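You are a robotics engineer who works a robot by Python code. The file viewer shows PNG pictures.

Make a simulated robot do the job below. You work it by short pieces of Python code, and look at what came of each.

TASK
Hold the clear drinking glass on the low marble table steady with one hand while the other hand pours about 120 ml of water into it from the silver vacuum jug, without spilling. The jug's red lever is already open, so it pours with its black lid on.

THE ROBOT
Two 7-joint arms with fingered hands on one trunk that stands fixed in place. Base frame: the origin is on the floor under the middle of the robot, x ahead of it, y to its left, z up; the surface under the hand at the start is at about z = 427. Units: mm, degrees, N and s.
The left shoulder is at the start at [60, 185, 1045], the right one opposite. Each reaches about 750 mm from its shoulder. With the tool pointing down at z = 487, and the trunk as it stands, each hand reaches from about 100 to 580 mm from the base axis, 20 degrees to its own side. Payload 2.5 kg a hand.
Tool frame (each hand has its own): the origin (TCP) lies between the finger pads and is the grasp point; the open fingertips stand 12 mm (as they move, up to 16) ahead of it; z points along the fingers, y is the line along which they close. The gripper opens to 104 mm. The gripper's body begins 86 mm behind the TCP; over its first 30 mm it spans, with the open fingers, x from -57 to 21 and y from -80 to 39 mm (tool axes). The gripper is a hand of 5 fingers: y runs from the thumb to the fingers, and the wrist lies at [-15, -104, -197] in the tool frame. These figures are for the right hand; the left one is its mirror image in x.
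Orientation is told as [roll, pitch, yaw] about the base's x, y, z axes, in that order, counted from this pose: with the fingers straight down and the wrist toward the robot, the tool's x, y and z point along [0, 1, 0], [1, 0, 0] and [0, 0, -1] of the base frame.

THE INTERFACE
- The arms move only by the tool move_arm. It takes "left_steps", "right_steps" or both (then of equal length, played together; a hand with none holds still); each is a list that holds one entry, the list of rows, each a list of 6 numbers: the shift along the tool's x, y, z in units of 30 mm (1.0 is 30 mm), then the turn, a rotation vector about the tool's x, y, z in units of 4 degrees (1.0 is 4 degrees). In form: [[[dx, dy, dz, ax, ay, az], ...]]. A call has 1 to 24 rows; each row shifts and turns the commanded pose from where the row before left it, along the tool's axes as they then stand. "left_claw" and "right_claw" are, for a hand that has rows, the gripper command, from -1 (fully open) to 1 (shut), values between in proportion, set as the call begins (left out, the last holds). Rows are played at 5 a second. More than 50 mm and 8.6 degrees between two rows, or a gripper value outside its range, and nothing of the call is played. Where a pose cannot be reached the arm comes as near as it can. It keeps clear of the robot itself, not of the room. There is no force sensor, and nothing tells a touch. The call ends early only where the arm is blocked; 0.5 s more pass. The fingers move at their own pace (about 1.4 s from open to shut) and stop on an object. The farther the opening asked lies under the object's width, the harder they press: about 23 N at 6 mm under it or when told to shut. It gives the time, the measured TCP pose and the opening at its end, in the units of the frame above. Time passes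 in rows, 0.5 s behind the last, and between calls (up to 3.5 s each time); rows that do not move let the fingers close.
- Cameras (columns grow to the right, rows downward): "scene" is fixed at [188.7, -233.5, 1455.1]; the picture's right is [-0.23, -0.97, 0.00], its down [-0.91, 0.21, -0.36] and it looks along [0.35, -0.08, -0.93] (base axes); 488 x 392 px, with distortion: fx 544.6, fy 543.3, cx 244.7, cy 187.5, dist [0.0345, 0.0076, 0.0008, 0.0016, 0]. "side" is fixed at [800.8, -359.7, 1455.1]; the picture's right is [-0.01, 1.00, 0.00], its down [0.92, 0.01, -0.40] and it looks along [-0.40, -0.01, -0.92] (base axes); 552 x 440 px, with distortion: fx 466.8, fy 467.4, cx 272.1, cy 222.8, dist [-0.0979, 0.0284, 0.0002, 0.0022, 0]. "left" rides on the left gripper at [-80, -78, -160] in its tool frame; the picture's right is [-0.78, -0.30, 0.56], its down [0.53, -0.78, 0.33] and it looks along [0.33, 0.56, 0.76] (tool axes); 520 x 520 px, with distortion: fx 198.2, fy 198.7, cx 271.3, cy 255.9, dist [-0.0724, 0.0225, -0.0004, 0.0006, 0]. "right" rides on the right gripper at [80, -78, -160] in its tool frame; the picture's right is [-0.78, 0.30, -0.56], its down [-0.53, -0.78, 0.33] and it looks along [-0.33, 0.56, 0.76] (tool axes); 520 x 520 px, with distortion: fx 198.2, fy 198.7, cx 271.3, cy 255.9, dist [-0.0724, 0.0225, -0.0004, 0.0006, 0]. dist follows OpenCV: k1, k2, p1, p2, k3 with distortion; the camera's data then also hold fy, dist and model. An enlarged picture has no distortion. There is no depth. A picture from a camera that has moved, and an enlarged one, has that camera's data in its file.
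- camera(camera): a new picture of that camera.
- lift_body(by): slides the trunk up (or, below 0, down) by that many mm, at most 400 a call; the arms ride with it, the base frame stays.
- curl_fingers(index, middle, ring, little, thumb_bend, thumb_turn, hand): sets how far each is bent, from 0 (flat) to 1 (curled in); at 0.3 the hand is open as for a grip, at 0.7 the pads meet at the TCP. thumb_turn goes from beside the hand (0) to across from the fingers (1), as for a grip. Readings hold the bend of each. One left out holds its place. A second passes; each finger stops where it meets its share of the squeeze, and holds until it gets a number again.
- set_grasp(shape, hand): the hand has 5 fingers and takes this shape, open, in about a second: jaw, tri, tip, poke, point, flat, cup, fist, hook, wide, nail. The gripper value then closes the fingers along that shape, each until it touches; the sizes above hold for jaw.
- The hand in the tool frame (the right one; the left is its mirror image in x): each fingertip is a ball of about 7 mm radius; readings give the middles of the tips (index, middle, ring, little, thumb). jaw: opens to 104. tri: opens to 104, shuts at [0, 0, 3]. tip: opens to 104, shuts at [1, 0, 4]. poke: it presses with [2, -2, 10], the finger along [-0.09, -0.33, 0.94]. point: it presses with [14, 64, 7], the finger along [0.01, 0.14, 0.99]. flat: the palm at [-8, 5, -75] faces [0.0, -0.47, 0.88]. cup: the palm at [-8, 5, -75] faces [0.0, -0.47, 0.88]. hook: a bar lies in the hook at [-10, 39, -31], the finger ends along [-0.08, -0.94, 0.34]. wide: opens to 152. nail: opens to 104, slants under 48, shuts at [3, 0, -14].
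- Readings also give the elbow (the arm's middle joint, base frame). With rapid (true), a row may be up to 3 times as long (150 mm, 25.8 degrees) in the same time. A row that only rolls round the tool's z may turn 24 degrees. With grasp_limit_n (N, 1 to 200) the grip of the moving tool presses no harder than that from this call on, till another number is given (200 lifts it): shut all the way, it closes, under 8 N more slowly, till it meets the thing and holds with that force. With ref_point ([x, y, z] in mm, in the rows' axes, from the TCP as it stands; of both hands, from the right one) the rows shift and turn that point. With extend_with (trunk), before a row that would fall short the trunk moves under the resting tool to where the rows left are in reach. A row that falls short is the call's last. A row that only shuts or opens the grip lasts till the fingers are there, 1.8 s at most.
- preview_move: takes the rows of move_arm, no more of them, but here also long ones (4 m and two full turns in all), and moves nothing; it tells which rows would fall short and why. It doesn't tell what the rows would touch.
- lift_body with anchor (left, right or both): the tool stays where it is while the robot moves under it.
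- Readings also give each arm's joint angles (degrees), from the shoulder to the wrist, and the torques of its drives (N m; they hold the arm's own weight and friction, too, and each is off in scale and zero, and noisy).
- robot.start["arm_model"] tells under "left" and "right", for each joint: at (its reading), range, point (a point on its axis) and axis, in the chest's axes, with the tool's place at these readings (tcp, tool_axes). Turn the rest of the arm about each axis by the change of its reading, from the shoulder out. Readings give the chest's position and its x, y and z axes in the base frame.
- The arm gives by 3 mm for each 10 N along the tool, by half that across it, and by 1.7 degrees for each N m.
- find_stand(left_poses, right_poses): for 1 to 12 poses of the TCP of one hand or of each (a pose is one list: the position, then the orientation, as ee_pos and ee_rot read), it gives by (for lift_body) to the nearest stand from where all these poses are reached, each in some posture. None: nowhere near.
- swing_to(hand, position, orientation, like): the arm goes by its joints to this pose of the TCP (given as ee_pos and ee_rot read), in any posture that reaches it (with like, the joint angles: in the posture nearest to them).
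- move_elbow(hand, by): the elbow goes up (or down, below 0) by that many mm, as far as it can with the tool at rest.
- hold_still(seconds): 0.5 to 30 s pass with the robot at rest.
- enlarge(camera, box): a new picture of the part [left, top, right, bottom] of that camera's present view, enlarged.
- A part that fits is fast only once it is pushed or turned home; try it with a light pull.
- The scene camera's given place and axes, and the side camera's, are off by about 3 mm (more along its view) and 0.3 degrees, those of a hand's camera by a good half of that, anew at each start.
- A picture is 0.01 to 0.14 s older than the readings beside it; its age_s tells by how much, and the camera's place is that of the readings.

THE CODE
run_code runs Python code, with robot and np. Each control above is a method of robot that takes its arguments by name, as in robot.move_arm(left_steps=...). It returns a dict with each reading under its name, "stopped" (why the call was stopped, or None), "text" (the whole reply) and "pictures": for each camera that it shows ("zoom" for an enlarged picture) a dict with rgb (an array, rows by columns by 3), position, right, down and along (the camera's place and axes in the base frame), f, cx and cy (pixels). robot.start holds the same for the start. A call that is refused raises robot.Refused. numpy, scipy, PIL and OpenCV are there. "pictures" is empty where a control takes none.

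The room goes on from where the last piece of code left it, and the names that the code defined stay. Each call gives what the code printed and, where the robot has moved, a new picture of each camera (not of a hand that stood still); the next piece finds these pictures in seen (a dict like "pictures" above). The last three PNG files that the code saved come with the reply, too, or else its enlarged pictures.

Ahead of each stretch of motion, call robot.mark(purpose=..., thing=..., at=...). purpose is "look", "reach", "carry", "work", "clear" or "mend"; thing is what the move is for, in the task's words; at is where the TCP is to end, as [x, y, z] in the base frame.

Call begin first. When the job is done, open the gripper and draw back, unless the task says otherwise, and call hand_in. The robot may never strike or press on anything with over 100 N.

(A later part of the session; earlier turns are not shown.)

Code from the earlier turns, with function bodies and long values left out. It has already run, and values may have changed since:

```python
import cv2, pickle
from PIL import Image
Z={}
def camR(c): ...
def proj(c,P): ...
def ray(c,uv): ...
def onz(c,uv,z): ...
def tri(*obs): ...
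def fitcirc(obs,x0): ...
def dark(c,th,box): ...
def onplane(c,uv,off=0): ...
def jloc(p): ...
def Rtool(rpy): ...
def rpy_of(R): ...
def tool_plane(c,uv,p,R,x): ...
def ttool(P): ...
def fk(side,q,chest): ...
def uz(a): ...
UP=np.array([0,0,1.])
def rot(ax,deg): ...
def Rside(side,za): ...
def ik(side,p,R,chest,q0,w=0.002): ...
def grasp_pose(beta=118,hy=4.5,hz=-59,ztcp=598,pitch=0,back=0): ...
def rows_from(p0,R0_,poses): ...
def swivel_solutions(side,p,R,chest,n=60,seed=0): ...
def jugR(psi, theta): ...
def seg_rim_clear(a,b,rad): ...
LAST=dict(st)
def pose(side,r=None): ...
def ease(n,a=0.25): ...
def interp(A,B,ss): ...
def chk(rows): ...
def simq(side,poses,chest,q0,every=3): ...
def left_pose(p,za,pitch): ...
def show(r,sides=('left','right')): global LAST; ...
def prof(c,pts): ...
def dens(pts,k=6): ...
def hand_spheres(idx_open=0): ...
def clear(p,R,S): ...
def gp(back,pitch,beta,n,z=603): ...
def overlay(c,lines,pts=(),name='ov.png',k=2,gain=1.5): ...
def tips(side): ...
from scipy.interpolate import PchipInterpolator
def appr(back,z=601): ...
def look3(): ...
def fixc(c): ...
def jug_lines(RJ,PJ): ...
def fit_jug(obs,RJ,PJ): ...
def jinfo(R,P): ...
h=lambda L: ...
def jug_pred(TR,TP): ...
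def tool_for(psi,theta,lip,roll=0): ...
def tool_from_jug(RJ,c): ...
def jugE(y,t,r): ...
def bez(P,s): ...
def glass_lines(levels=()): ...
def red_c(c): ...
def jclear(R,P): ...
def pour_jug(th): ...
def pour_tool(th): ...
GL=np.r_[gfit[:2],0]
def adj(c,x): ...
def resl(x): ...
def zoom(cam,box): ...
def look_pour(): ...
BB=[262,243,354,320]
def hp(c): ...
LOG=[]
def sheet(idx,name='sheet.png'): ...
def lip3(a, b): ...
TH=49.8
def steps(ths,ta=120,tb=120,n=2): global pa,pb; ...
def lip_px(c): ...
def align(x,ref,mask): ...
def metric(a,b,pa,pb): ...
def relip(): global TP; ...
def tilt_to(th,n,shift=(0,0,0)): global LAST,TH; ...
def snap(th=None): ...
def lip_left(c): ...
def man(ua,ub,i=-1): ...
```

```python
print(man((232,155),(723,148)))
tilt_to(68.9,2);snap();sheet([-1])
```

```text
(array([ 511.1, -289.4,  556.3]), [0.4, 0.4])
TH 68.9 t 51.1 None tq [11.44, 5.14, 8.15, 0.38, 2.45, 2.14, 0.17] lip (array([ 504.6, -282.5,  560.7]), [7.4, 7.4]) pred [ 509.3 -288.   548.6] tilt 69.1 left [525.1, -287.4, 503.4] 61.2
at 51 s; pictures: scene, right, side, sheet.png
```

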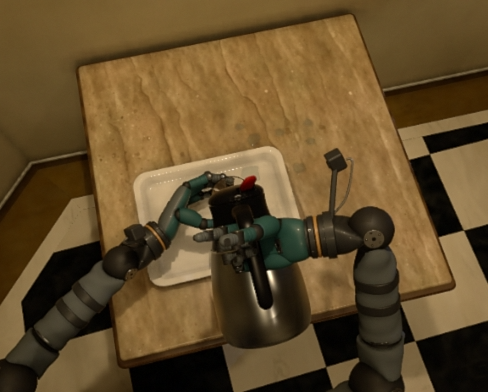

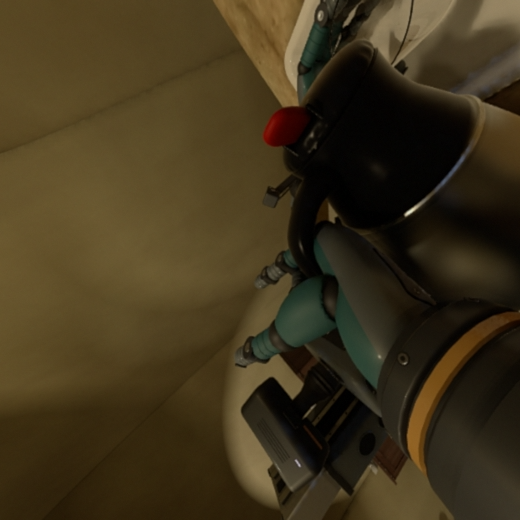

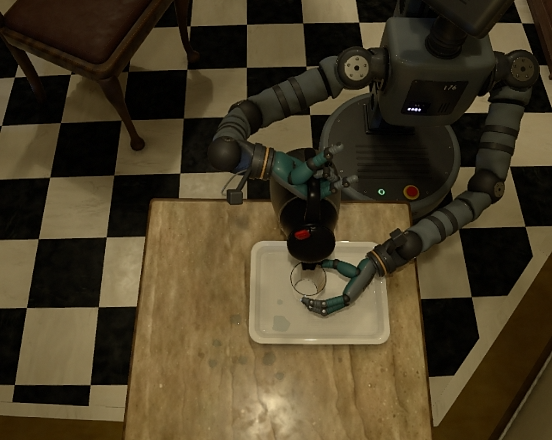

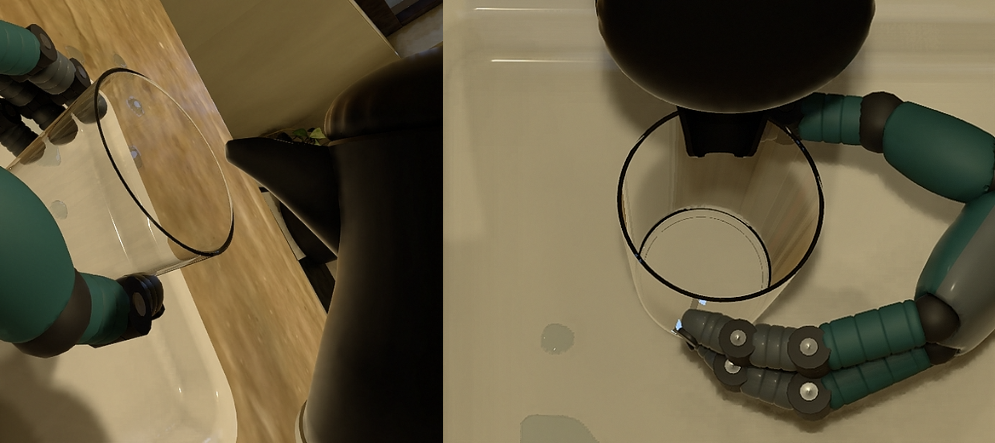

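```python
print(man((226,153),(723,154)))
tilt_to(71.1,2,(-2,0,0));snap();sheet([-1])
```

```text
(array([ 512.8, -289.4,  554.8]), [0.3, 0.3])
TH 71.1 t 51.9 None tq [11.45, 4.38, 8.07, 0.0, 2.3, 2.11, 0.22] lip (array([ 504. , -282.9,  562.8]), [7.5, 7.5]) pred [ 506.4 -288.7  551.5] tilt 71.2 left [525.1, -287.3, 503.4] 61.3
at 52 s; pictures: scene, right, side, sheet.png
```

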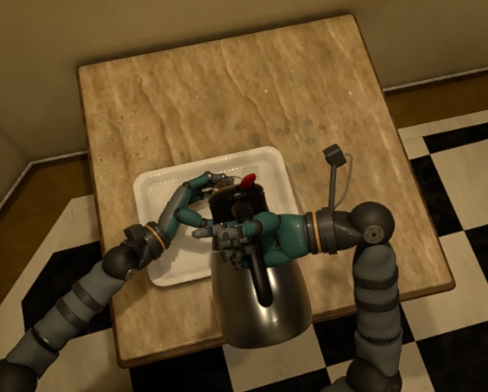

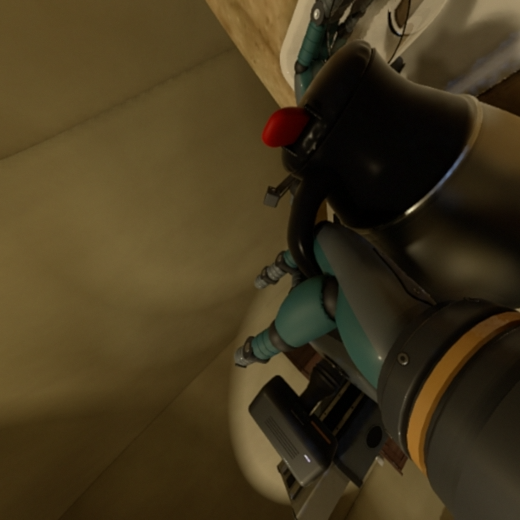

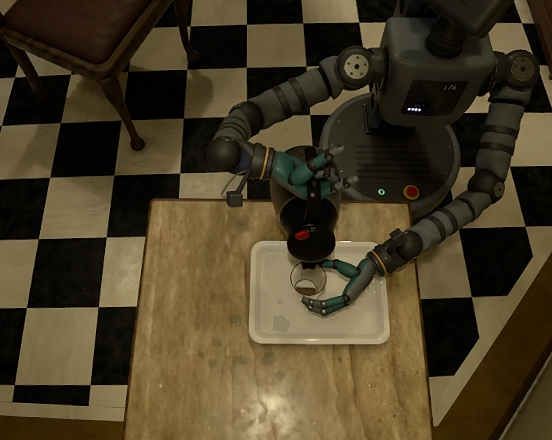

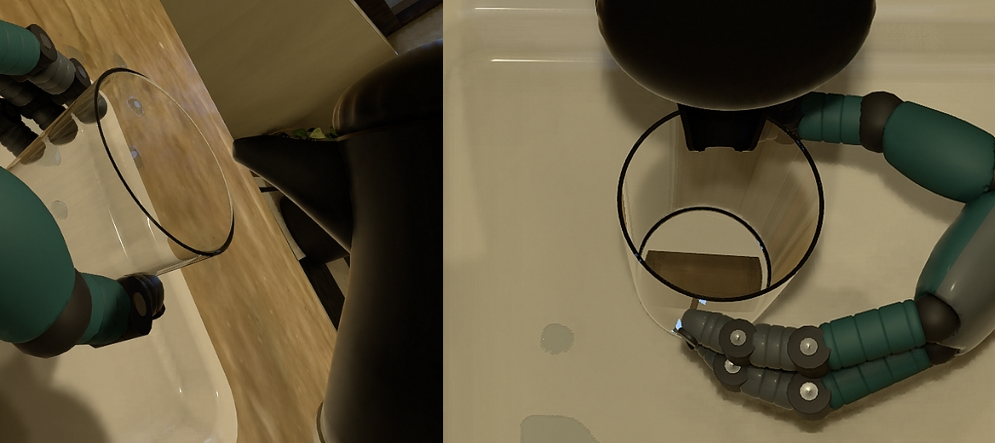

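```python
tilt_to(73.3,2,(0,0,-1));snap();sheet([-1])
```

```text
TH 73.3 t 52.8 None tq [12.18, 4.09, 7.55, -0.11, 2.29, 2.04, 0.33] lip (array([ 504.7, -282. ,  560.4]), [6.8, 6.8]) pred [ 506.6 -291.2  549.8] tilt 73.5 left [525.0, -287.4, 503.4] 61.3
at 53 s; pictures: scene, right, side, sheet.png
```

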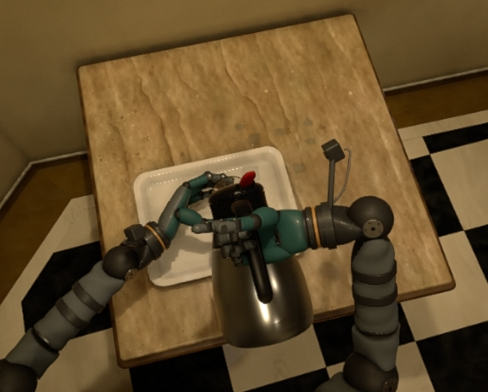

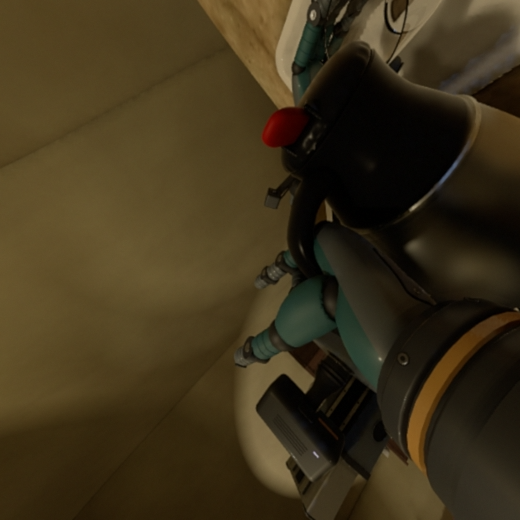

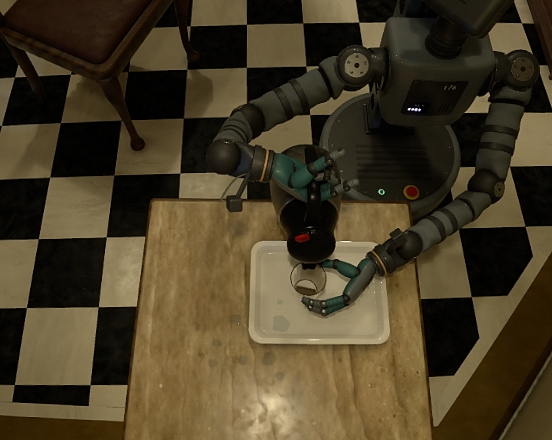

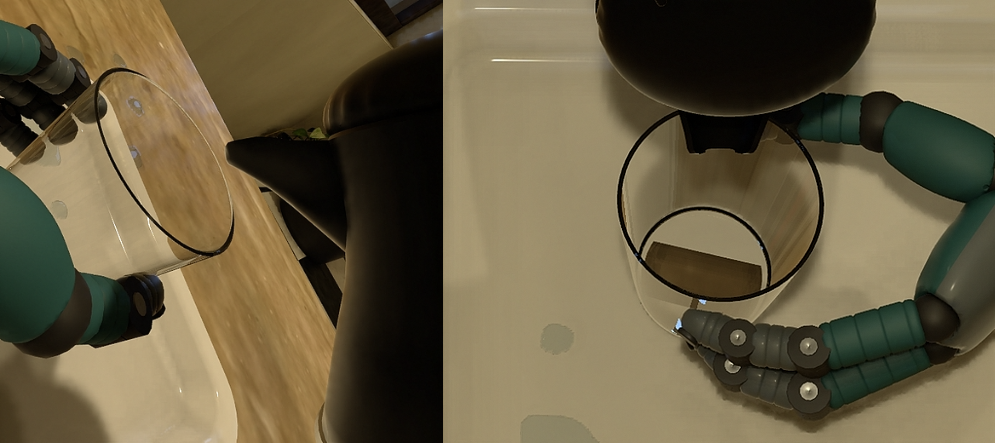

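```python
tilt_to(75.5,2);snap();sheet([-1])
```

```text
TH 75.5 t 53.5 None tq [13.19, 3.36, 7.29, 0.04, 2.27, 1.93, 0.4] lip (array([ 506.7, -284.3,  562.2]), [6.3, 6.3]) pred [ 507.6 -290.4  550.2] tilt 75.5 left [525.2, -287.4, 503.2] 61.2
at 53 s; pictures: scene, right, side, sheet.png
```

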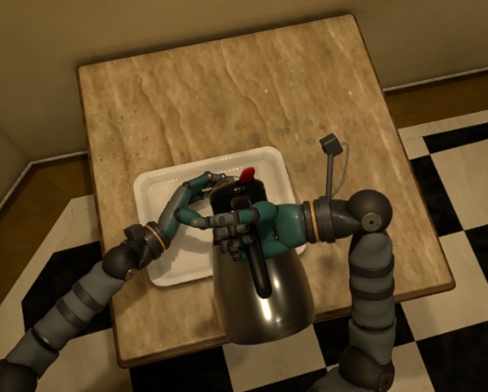

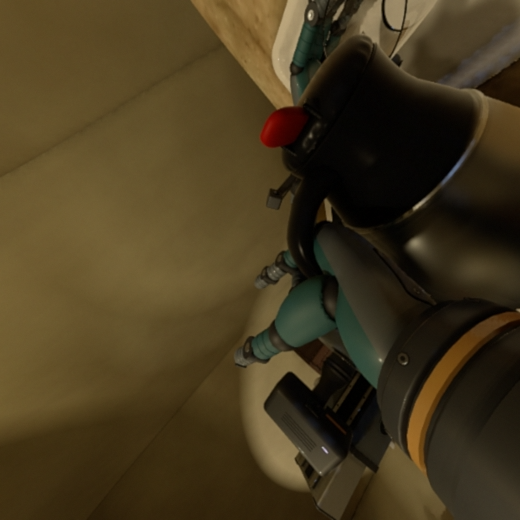

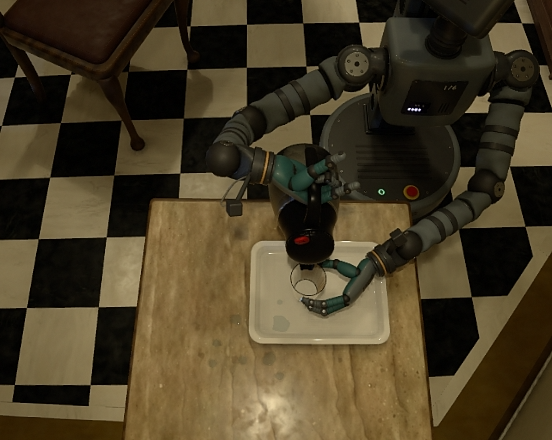

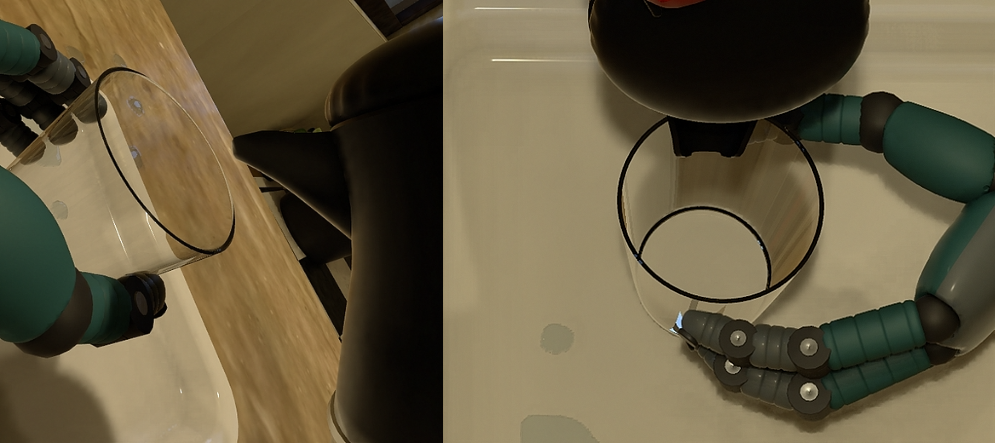

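```python
print(man((233,150),(709,152)))
tilt_to(77.7,2,(-2,3,-2));snap();sheet([-1])
```

```text
(array([ 513.1, -294.2,  555.9]), [0.9, 0.9])
TH 77.7 t 54.3 None tq [12.62, 3.59, 7.39, 0.51, 2.29, 2.1, 0.37] lip (array([ 504.6, -280.9,  557.4]), [5.2, 5.2]) pred [ 502.3 -286.5  545.8] tilt 78.1 left [525.2, -286.9, 503.5] 61.2
at 54 s; pictures: scene, right, side, sheet.png
```

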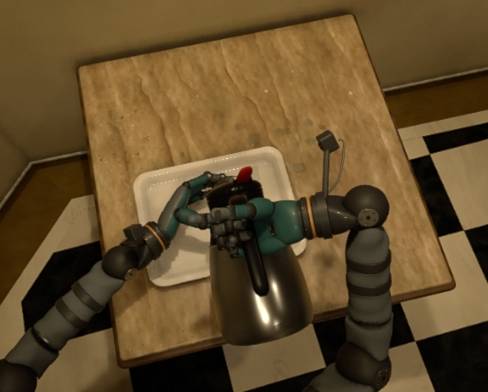

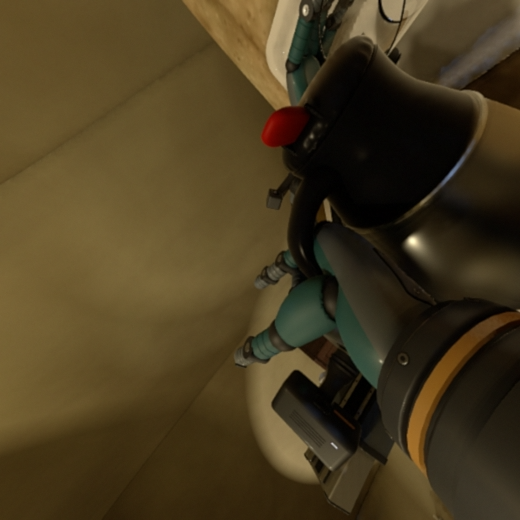

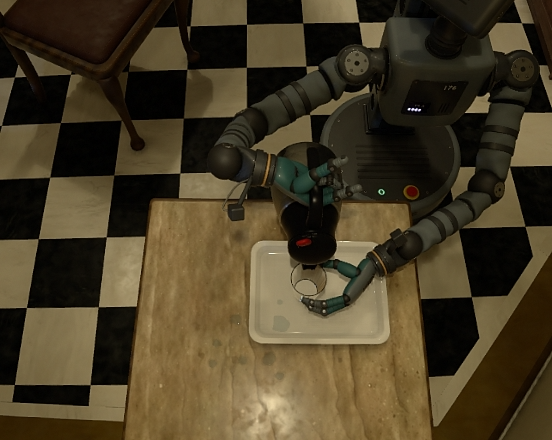

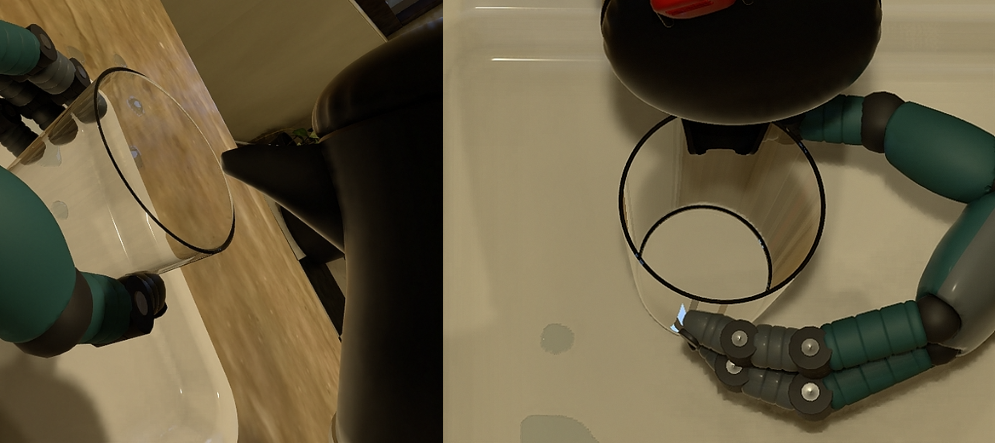

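```python
print(man((223,163),(723,150)))
tilt_to(79.9,2);snap();sheet([-1])
```

```text
(array([ 510.4, -289.2,  552.3]), [0.2, 0.2])
TH 79.9 t 55.2 None tq [13.64, 2.4, 6.65, 0.23, 2.2, 1.87, 0.53] lip (array([ 508. , -280.9,  560.5]), [5.3, 5.3]) pred [ 503.3 -287.   548.7] tilt 80.2 left [525.3, -286.9, 503.5] 61.1
at 55 s; pictures: scene, right, side, sheet.png
```

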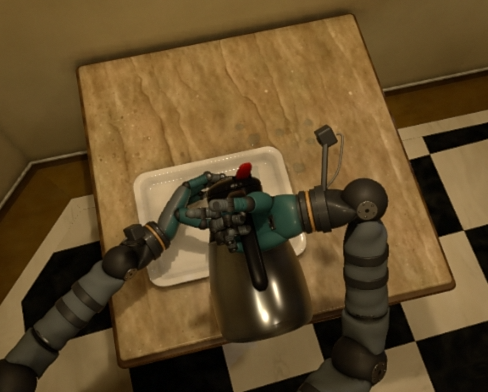

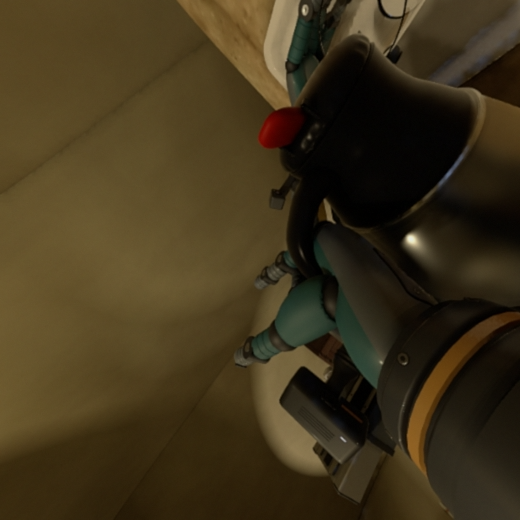

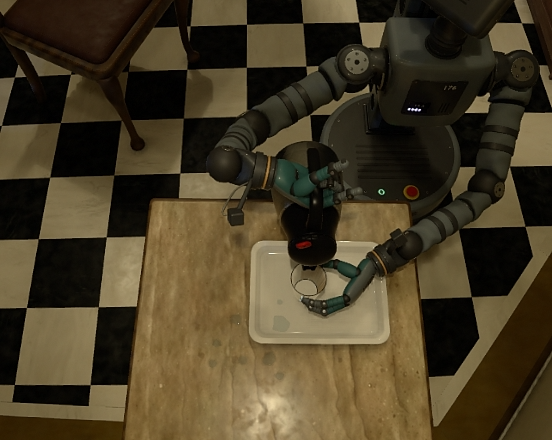

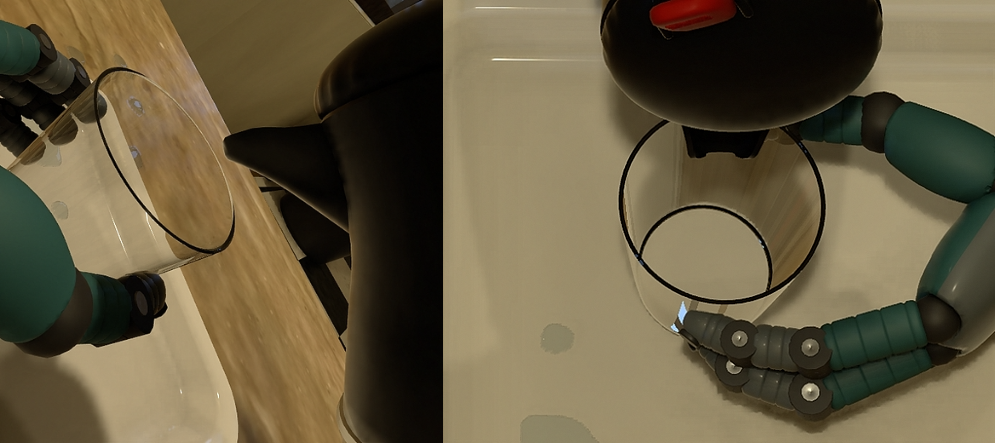

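```python
print(man((225,149),(724,153)))
RJp,PJp=look_pour()
Z['b']=zoom('side',[245,135,375,300]);overlay(Z['b'],jug_lines(RJp,PJp),[],'ov_b.png')
ps=[pour_tool(t) for t in np.arange(82,104,2.)]
LT=np.array([(8.7,70,722),(16,42,704),(24,26,678),(32,21,650),(40,19,622),(47,16,596),(50,16,586),(55,16,570),(61,15,556),(70,14,552),(80,14,552),(95,14,552),(115,14,552)])
fl=PchipInterpolator(LT[:,0],LT[:,1:])
ps=[pour_tool(t) for t in np.arange(82,108,2.)]
print(robot.preview_move(right_steps=[rows_from(*pour_tool(TH),ps)])['text']);print(LAST['right_joint angles'],LAST['right_bend'])
```

```text
(array([ 513.3, -288.9,  555.6]), [1.0, 1.0])
jug yaw,tilt,roll [ 1.9 80.2  1.3] base [ 266.5 -291.8  584.6] lowest [ 278.3 -291.4  516.6] lip [ 506.  -287.1  550.1]
LIP [ 503.3 -287.   548.7]
lever [ 17.8 170.1] [ 96.8 135. ]
right hand would fall short: row 13 (row 13: joint 6 at its end (1 is at the shoulder); short by 5.0 mm and 1.0 degrees; the last pose is in reach with the trunk moved by 50.0 mm; with extend_with the robot looks for a place from which the rows are in reach)
right fingertips at the last pose, as now bent (base frame): [[528.0, -219.0, 755.0], [505.0, -282.0, 752.0], [490.0, -287.0, 755.0], [495.0, -264.0, 780.0], [539.0, -250.0, 816.0]]
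[67.6, 59.2, -18.8, 75.2, 138.0, -97.8, 125.5] [0.62, 1.0, 1.0, 0.85, 0.34, 0.98]
at 55 s; pictures: scene, side, ov_a.png, ov_c.png, ov_b.png
```

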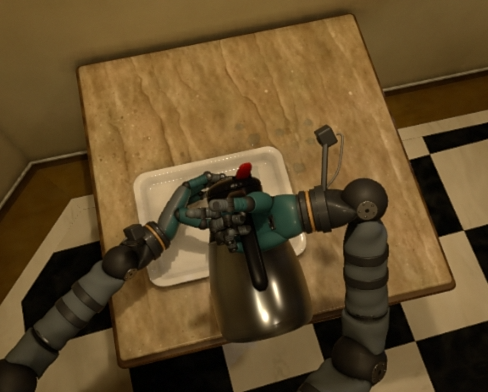

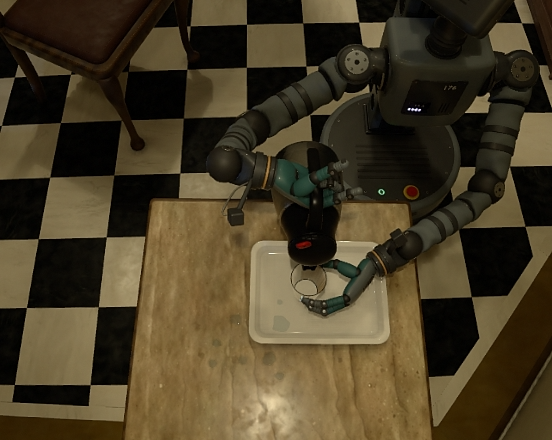

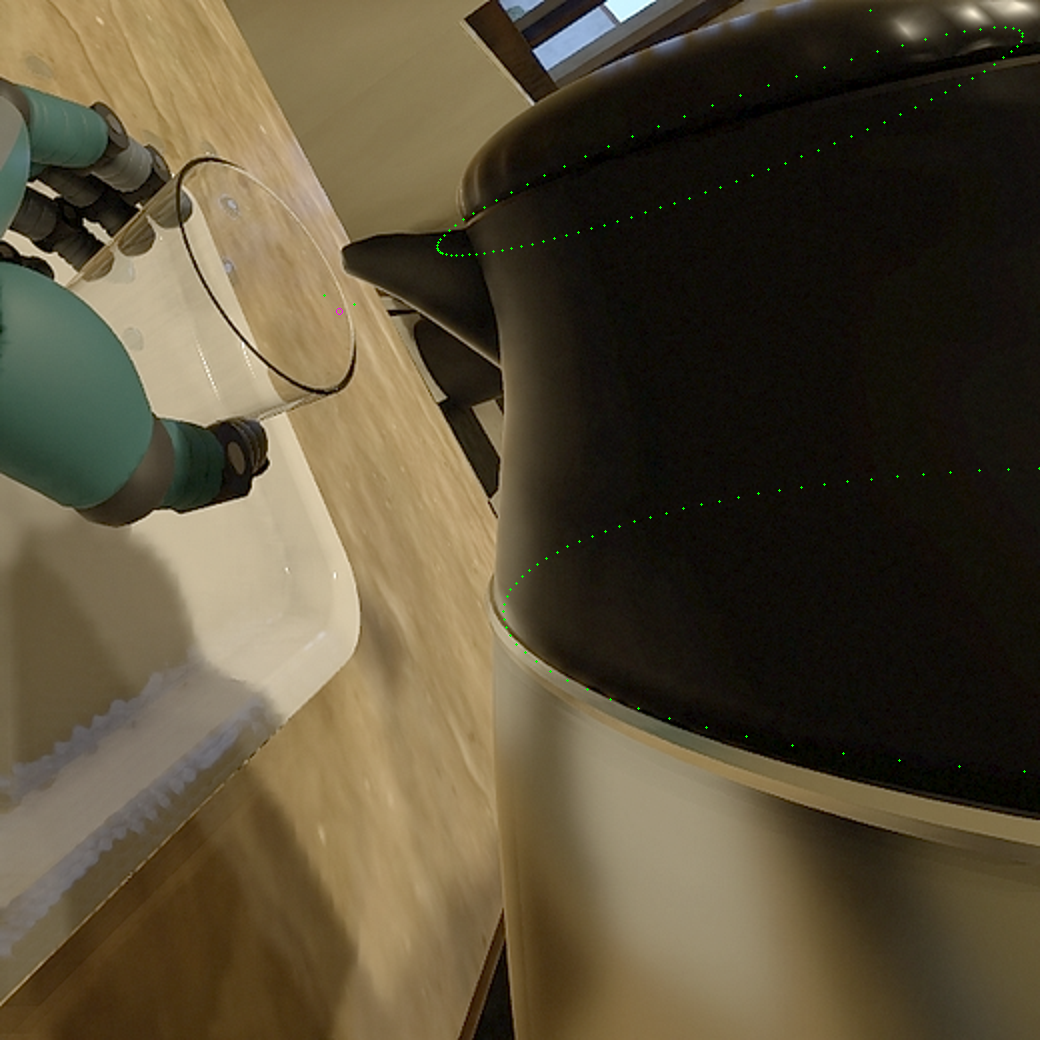

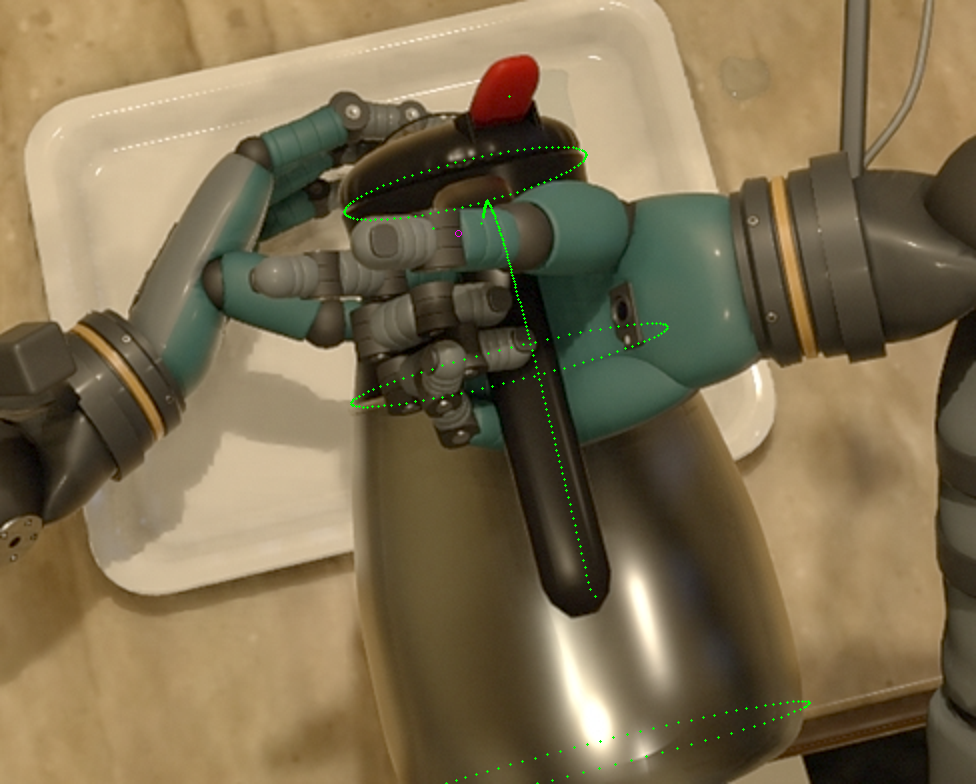

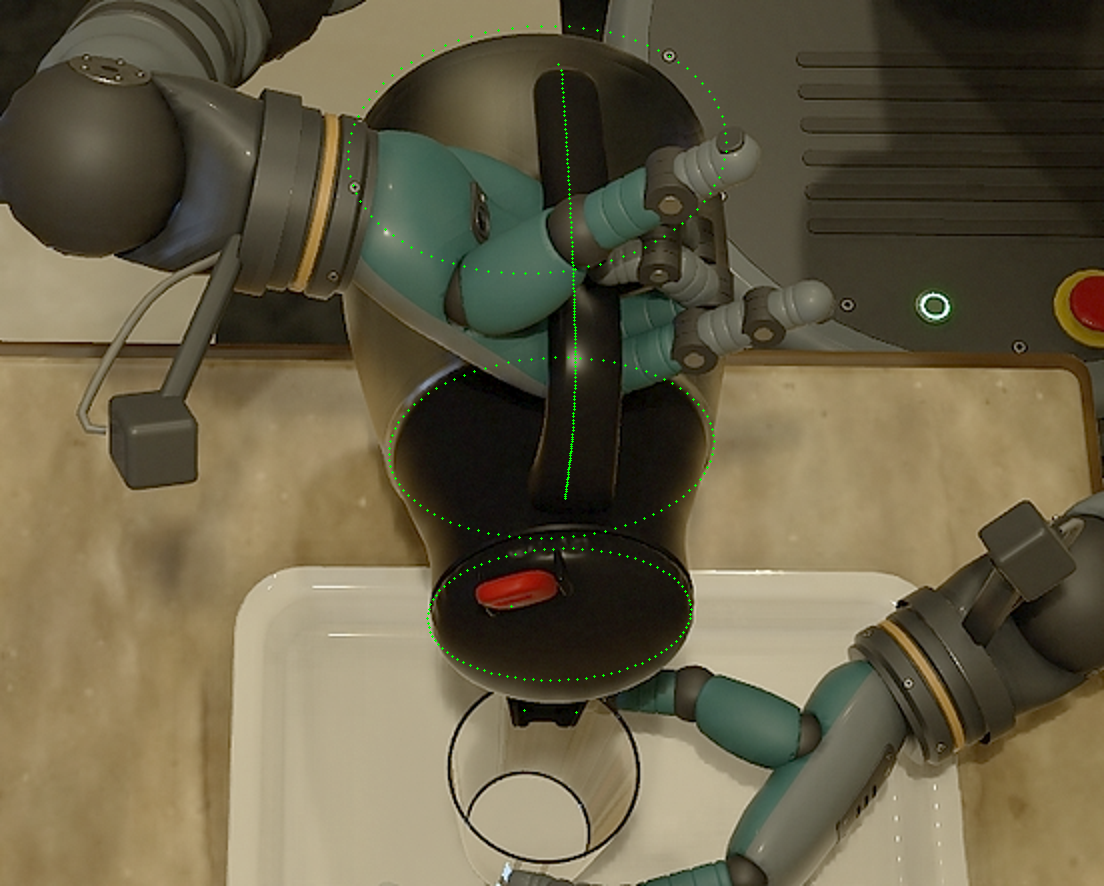

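```python
tilt_to(82.3,2,(-4,0,-2));snap();sheet([-1])
```

```text
TH 82.3 t 56.2 None tq [13.37, 2.29, 6.86, 0.69, 2.31, 2.09, 0.54] lip (array([ 505.5, -281.3,  557.9]), [4.7, 4.7]) pred [ 499.1 -286.4  545.9] tilt 82.7 left [525.3, -287.0, 503.6] 61.1
at 56 s; pictures: scene, right, side, sheet.png
```

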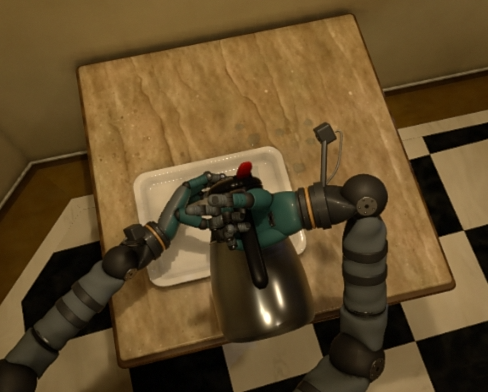

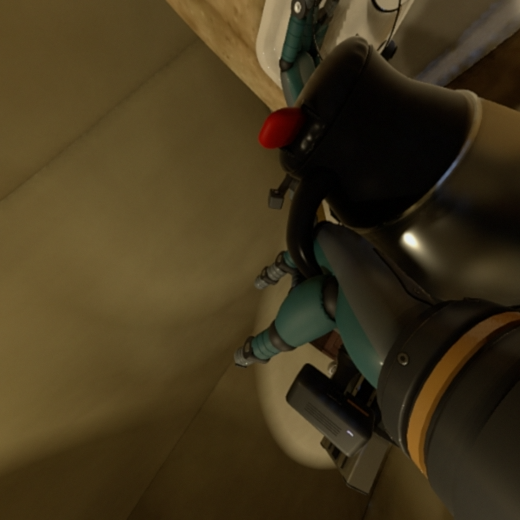

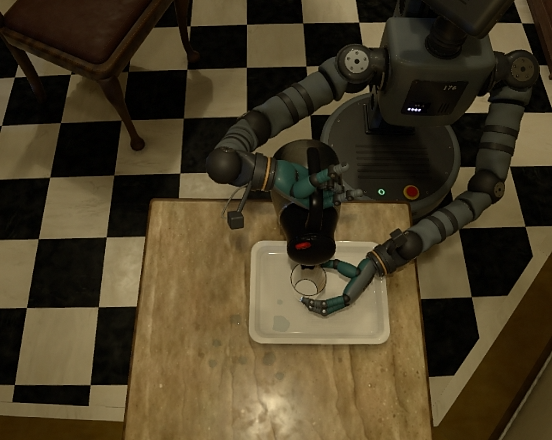

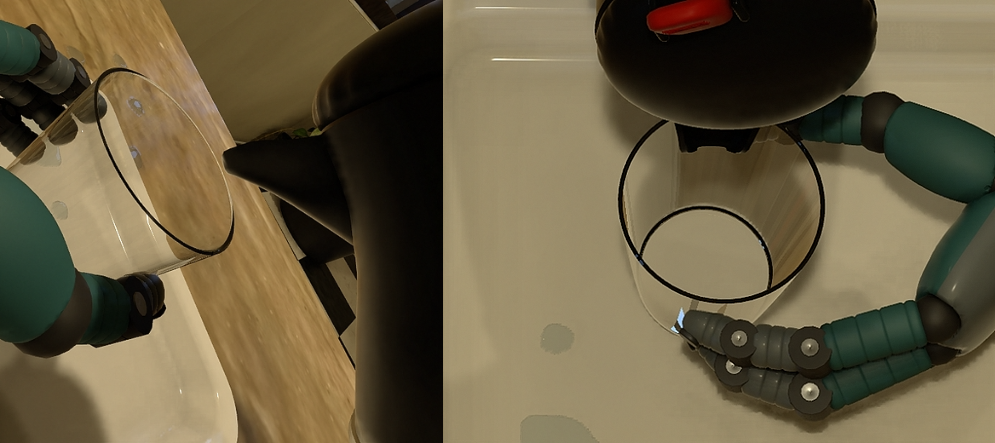

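```python
tilt_to(84.6,2,(0,1,0));snap();sheet([-1])
```

```text
TH 84.6 t 57.0 None tq [14.22, 2.33, 6.49, 0.47, 2.22, 1.96, 0.59] lip (array([ 507.5, -281. ,  558.1]), [3.6, 3.6]) pred [ 499.9 -285.7  545.4] tilt 84.8 left [525.3, -286.9, 503.6] 61.1
at 57 s; pictures: scene, right, side, sheet.png
```

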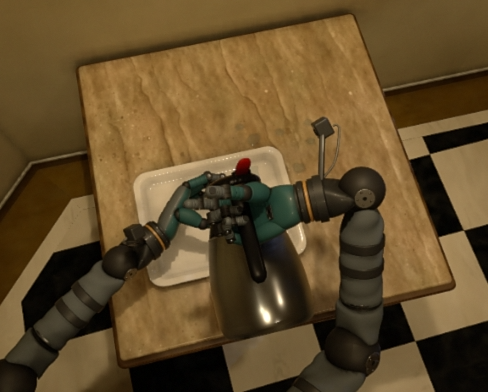

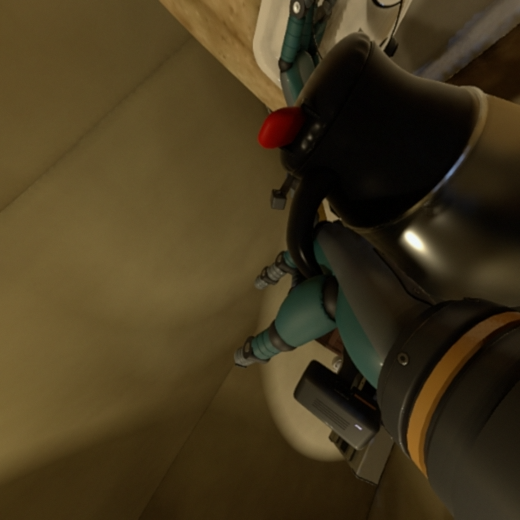

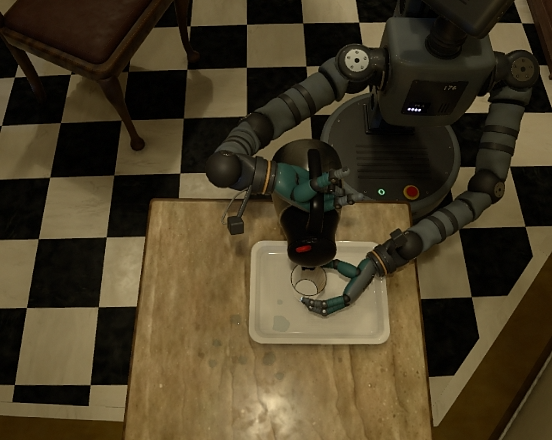

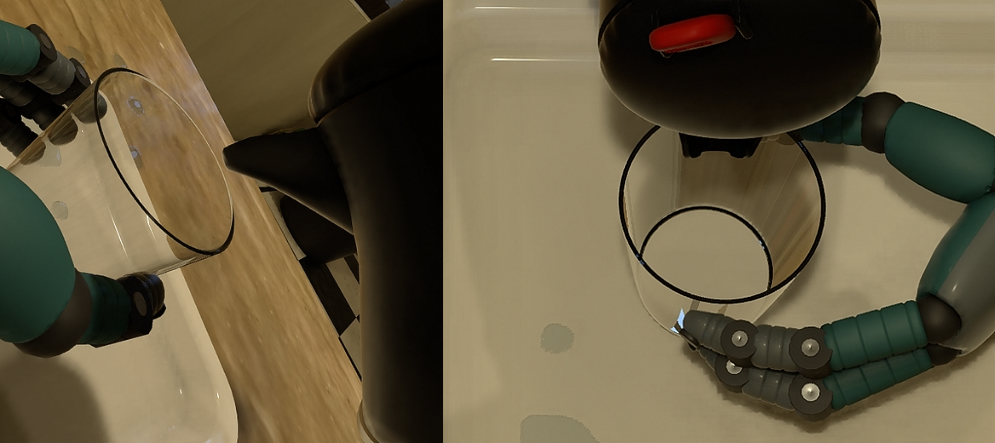

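```python
tilt_to(86.9,2,(-1,0,0));snap();sheet([-1])
```

```text
TH 86.9 t 57.8 None tq [14.28, 1.44, 6.17, 0.73, 2.14, 1.83, 0.66] lip (array([ 508.3, -281.2,  557. ]), [3.4, 3.4]) pred [ 498.3 -286.8  545. ] tilt 87.2 left [525.3, -286.9, 503.6] 61.1
at 59 s; pictures: scene, right, side, sheet.png
```

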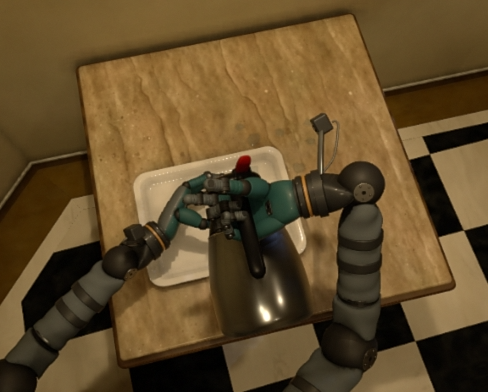

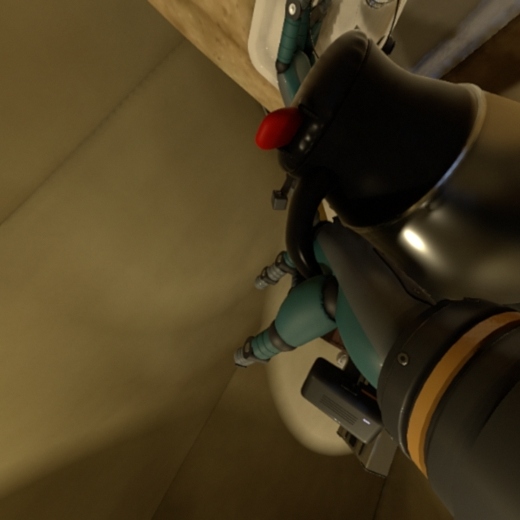

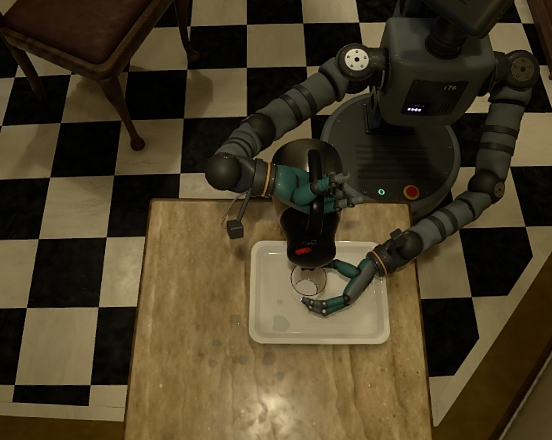

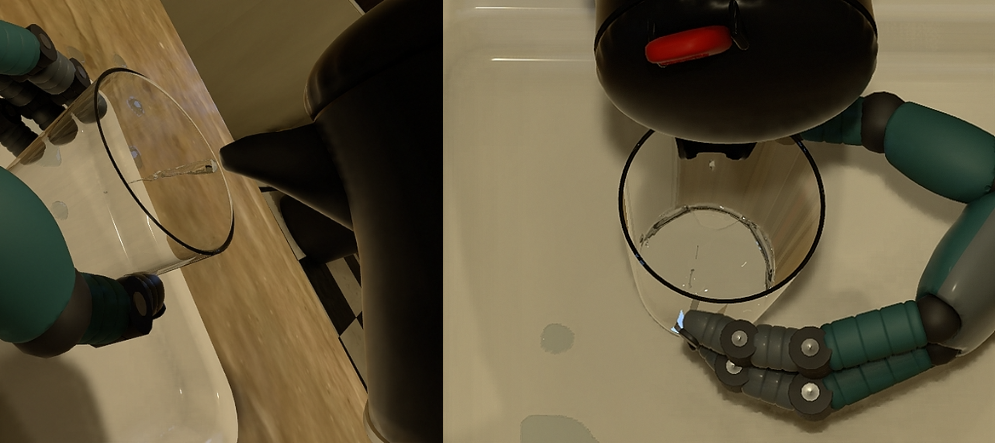

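```python
def level_lines(zs):
    a=np.linspace(0,2*np.pi,50);L=[]
    for z in zs:
        r_=25.9+(z-440)*(35.2-25.9)/96.5;L.append(GL+np.c_[r_*np.cos(a),r_*np.sin(a),np.full(50,z)])
    return L
def vol(z,z0=440.):
    r0=25.9;r_=25.9+(z-440)*(35.2-25.9)/96.5;return np.pi*(z-z0)*(r0*r0+r0*r_+r_*r_)/3000
def up(c,box,k,gain=1.3):
    im=c['rgb'][box[1]:box[3],box[0]:box[2]];im=np.clip(255*(im/255.)**(1/gain),0,255).astype(np.uint8);return cv2.resize(im,None,fx=k,fy=k,interpolation=cv2.INTER_CUBIC)
WL=[]
def water_look():
    a=zoom('left',[232,235,332,335]);b=zoom('side',BB);WL.append((a,b))
    A=up(a,(0,0,520,520),1.5);B=up(b,(150,80,410,340),3)
    # scale marks on the glass wall: side picture (wall next to the robot) and left picture (wall away from the camera)
    for z in range(440,520,10):
        r_=25.9+(z-440)*(35.2-25.9)/96.5
        u,v=(proj(b,GL+np.array([-r_,0,z]))[0]-[150,80]+0.5)*3;cv2.line(B,(0,int(v)),(25,int(v)),(0,255,0),1);cv2.putText(B,f'{z}:{vol(z):.0f}',(28,int(v)+4),0,0.45,(0,255,0),1)
        u,v=(proj(a,GL+uz(-60)*r_+UP*z)[0]+0.5)*1.5;cv2.circle(A,(int(u),int(v)),2,(0,255,0),-1);cv2.putText(A,f'{z}',(int(u)-10,int(v)-8),0,0.35,(0,160,0),1)
    Image.fromarray(np.hstack([A,B])).save('water.png')
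water_look()
print([(z,round(vol(z))) for z in range(445,505,5)])
```

```text
[(445, 11), (450, 22), (455, 33), (460, 45), (465, 58), (470, 71), (475, 84), (480, 97), (485, 112), (490, 126), (495, 141), (500, 157)]
at 63 s; pictures: water.png
```

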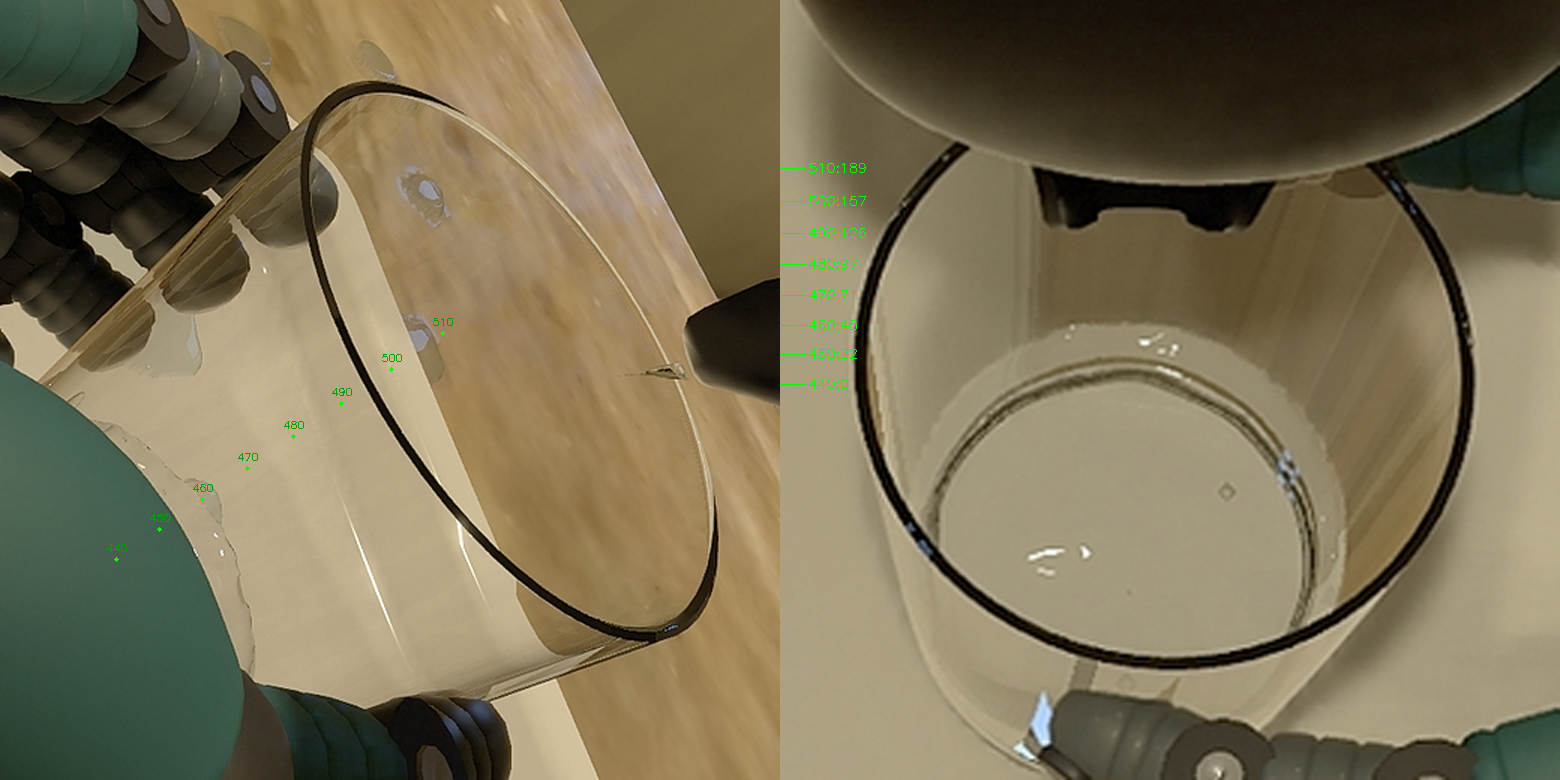

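```python
tilt_to(88.4,2);snap();sheet([-1])
r=robot.hold_still(seconds=2.0);LAST=r
water_look()
```

```text
TH 88.4 t 64.1 None tq [14.44, 1.66, 6.37, 0.49, 2.12, 1.78, 0.62] lip (array([ 508.5, -279. ,  557.3]), [3.5, 3.5]) pred [ 498.9 -286.   544.1] tilt 88.6 left [525.5, -286.8, 504.2] 62.3
at 66 s; pictures: scene, right, side, sheet.png, water.png
```

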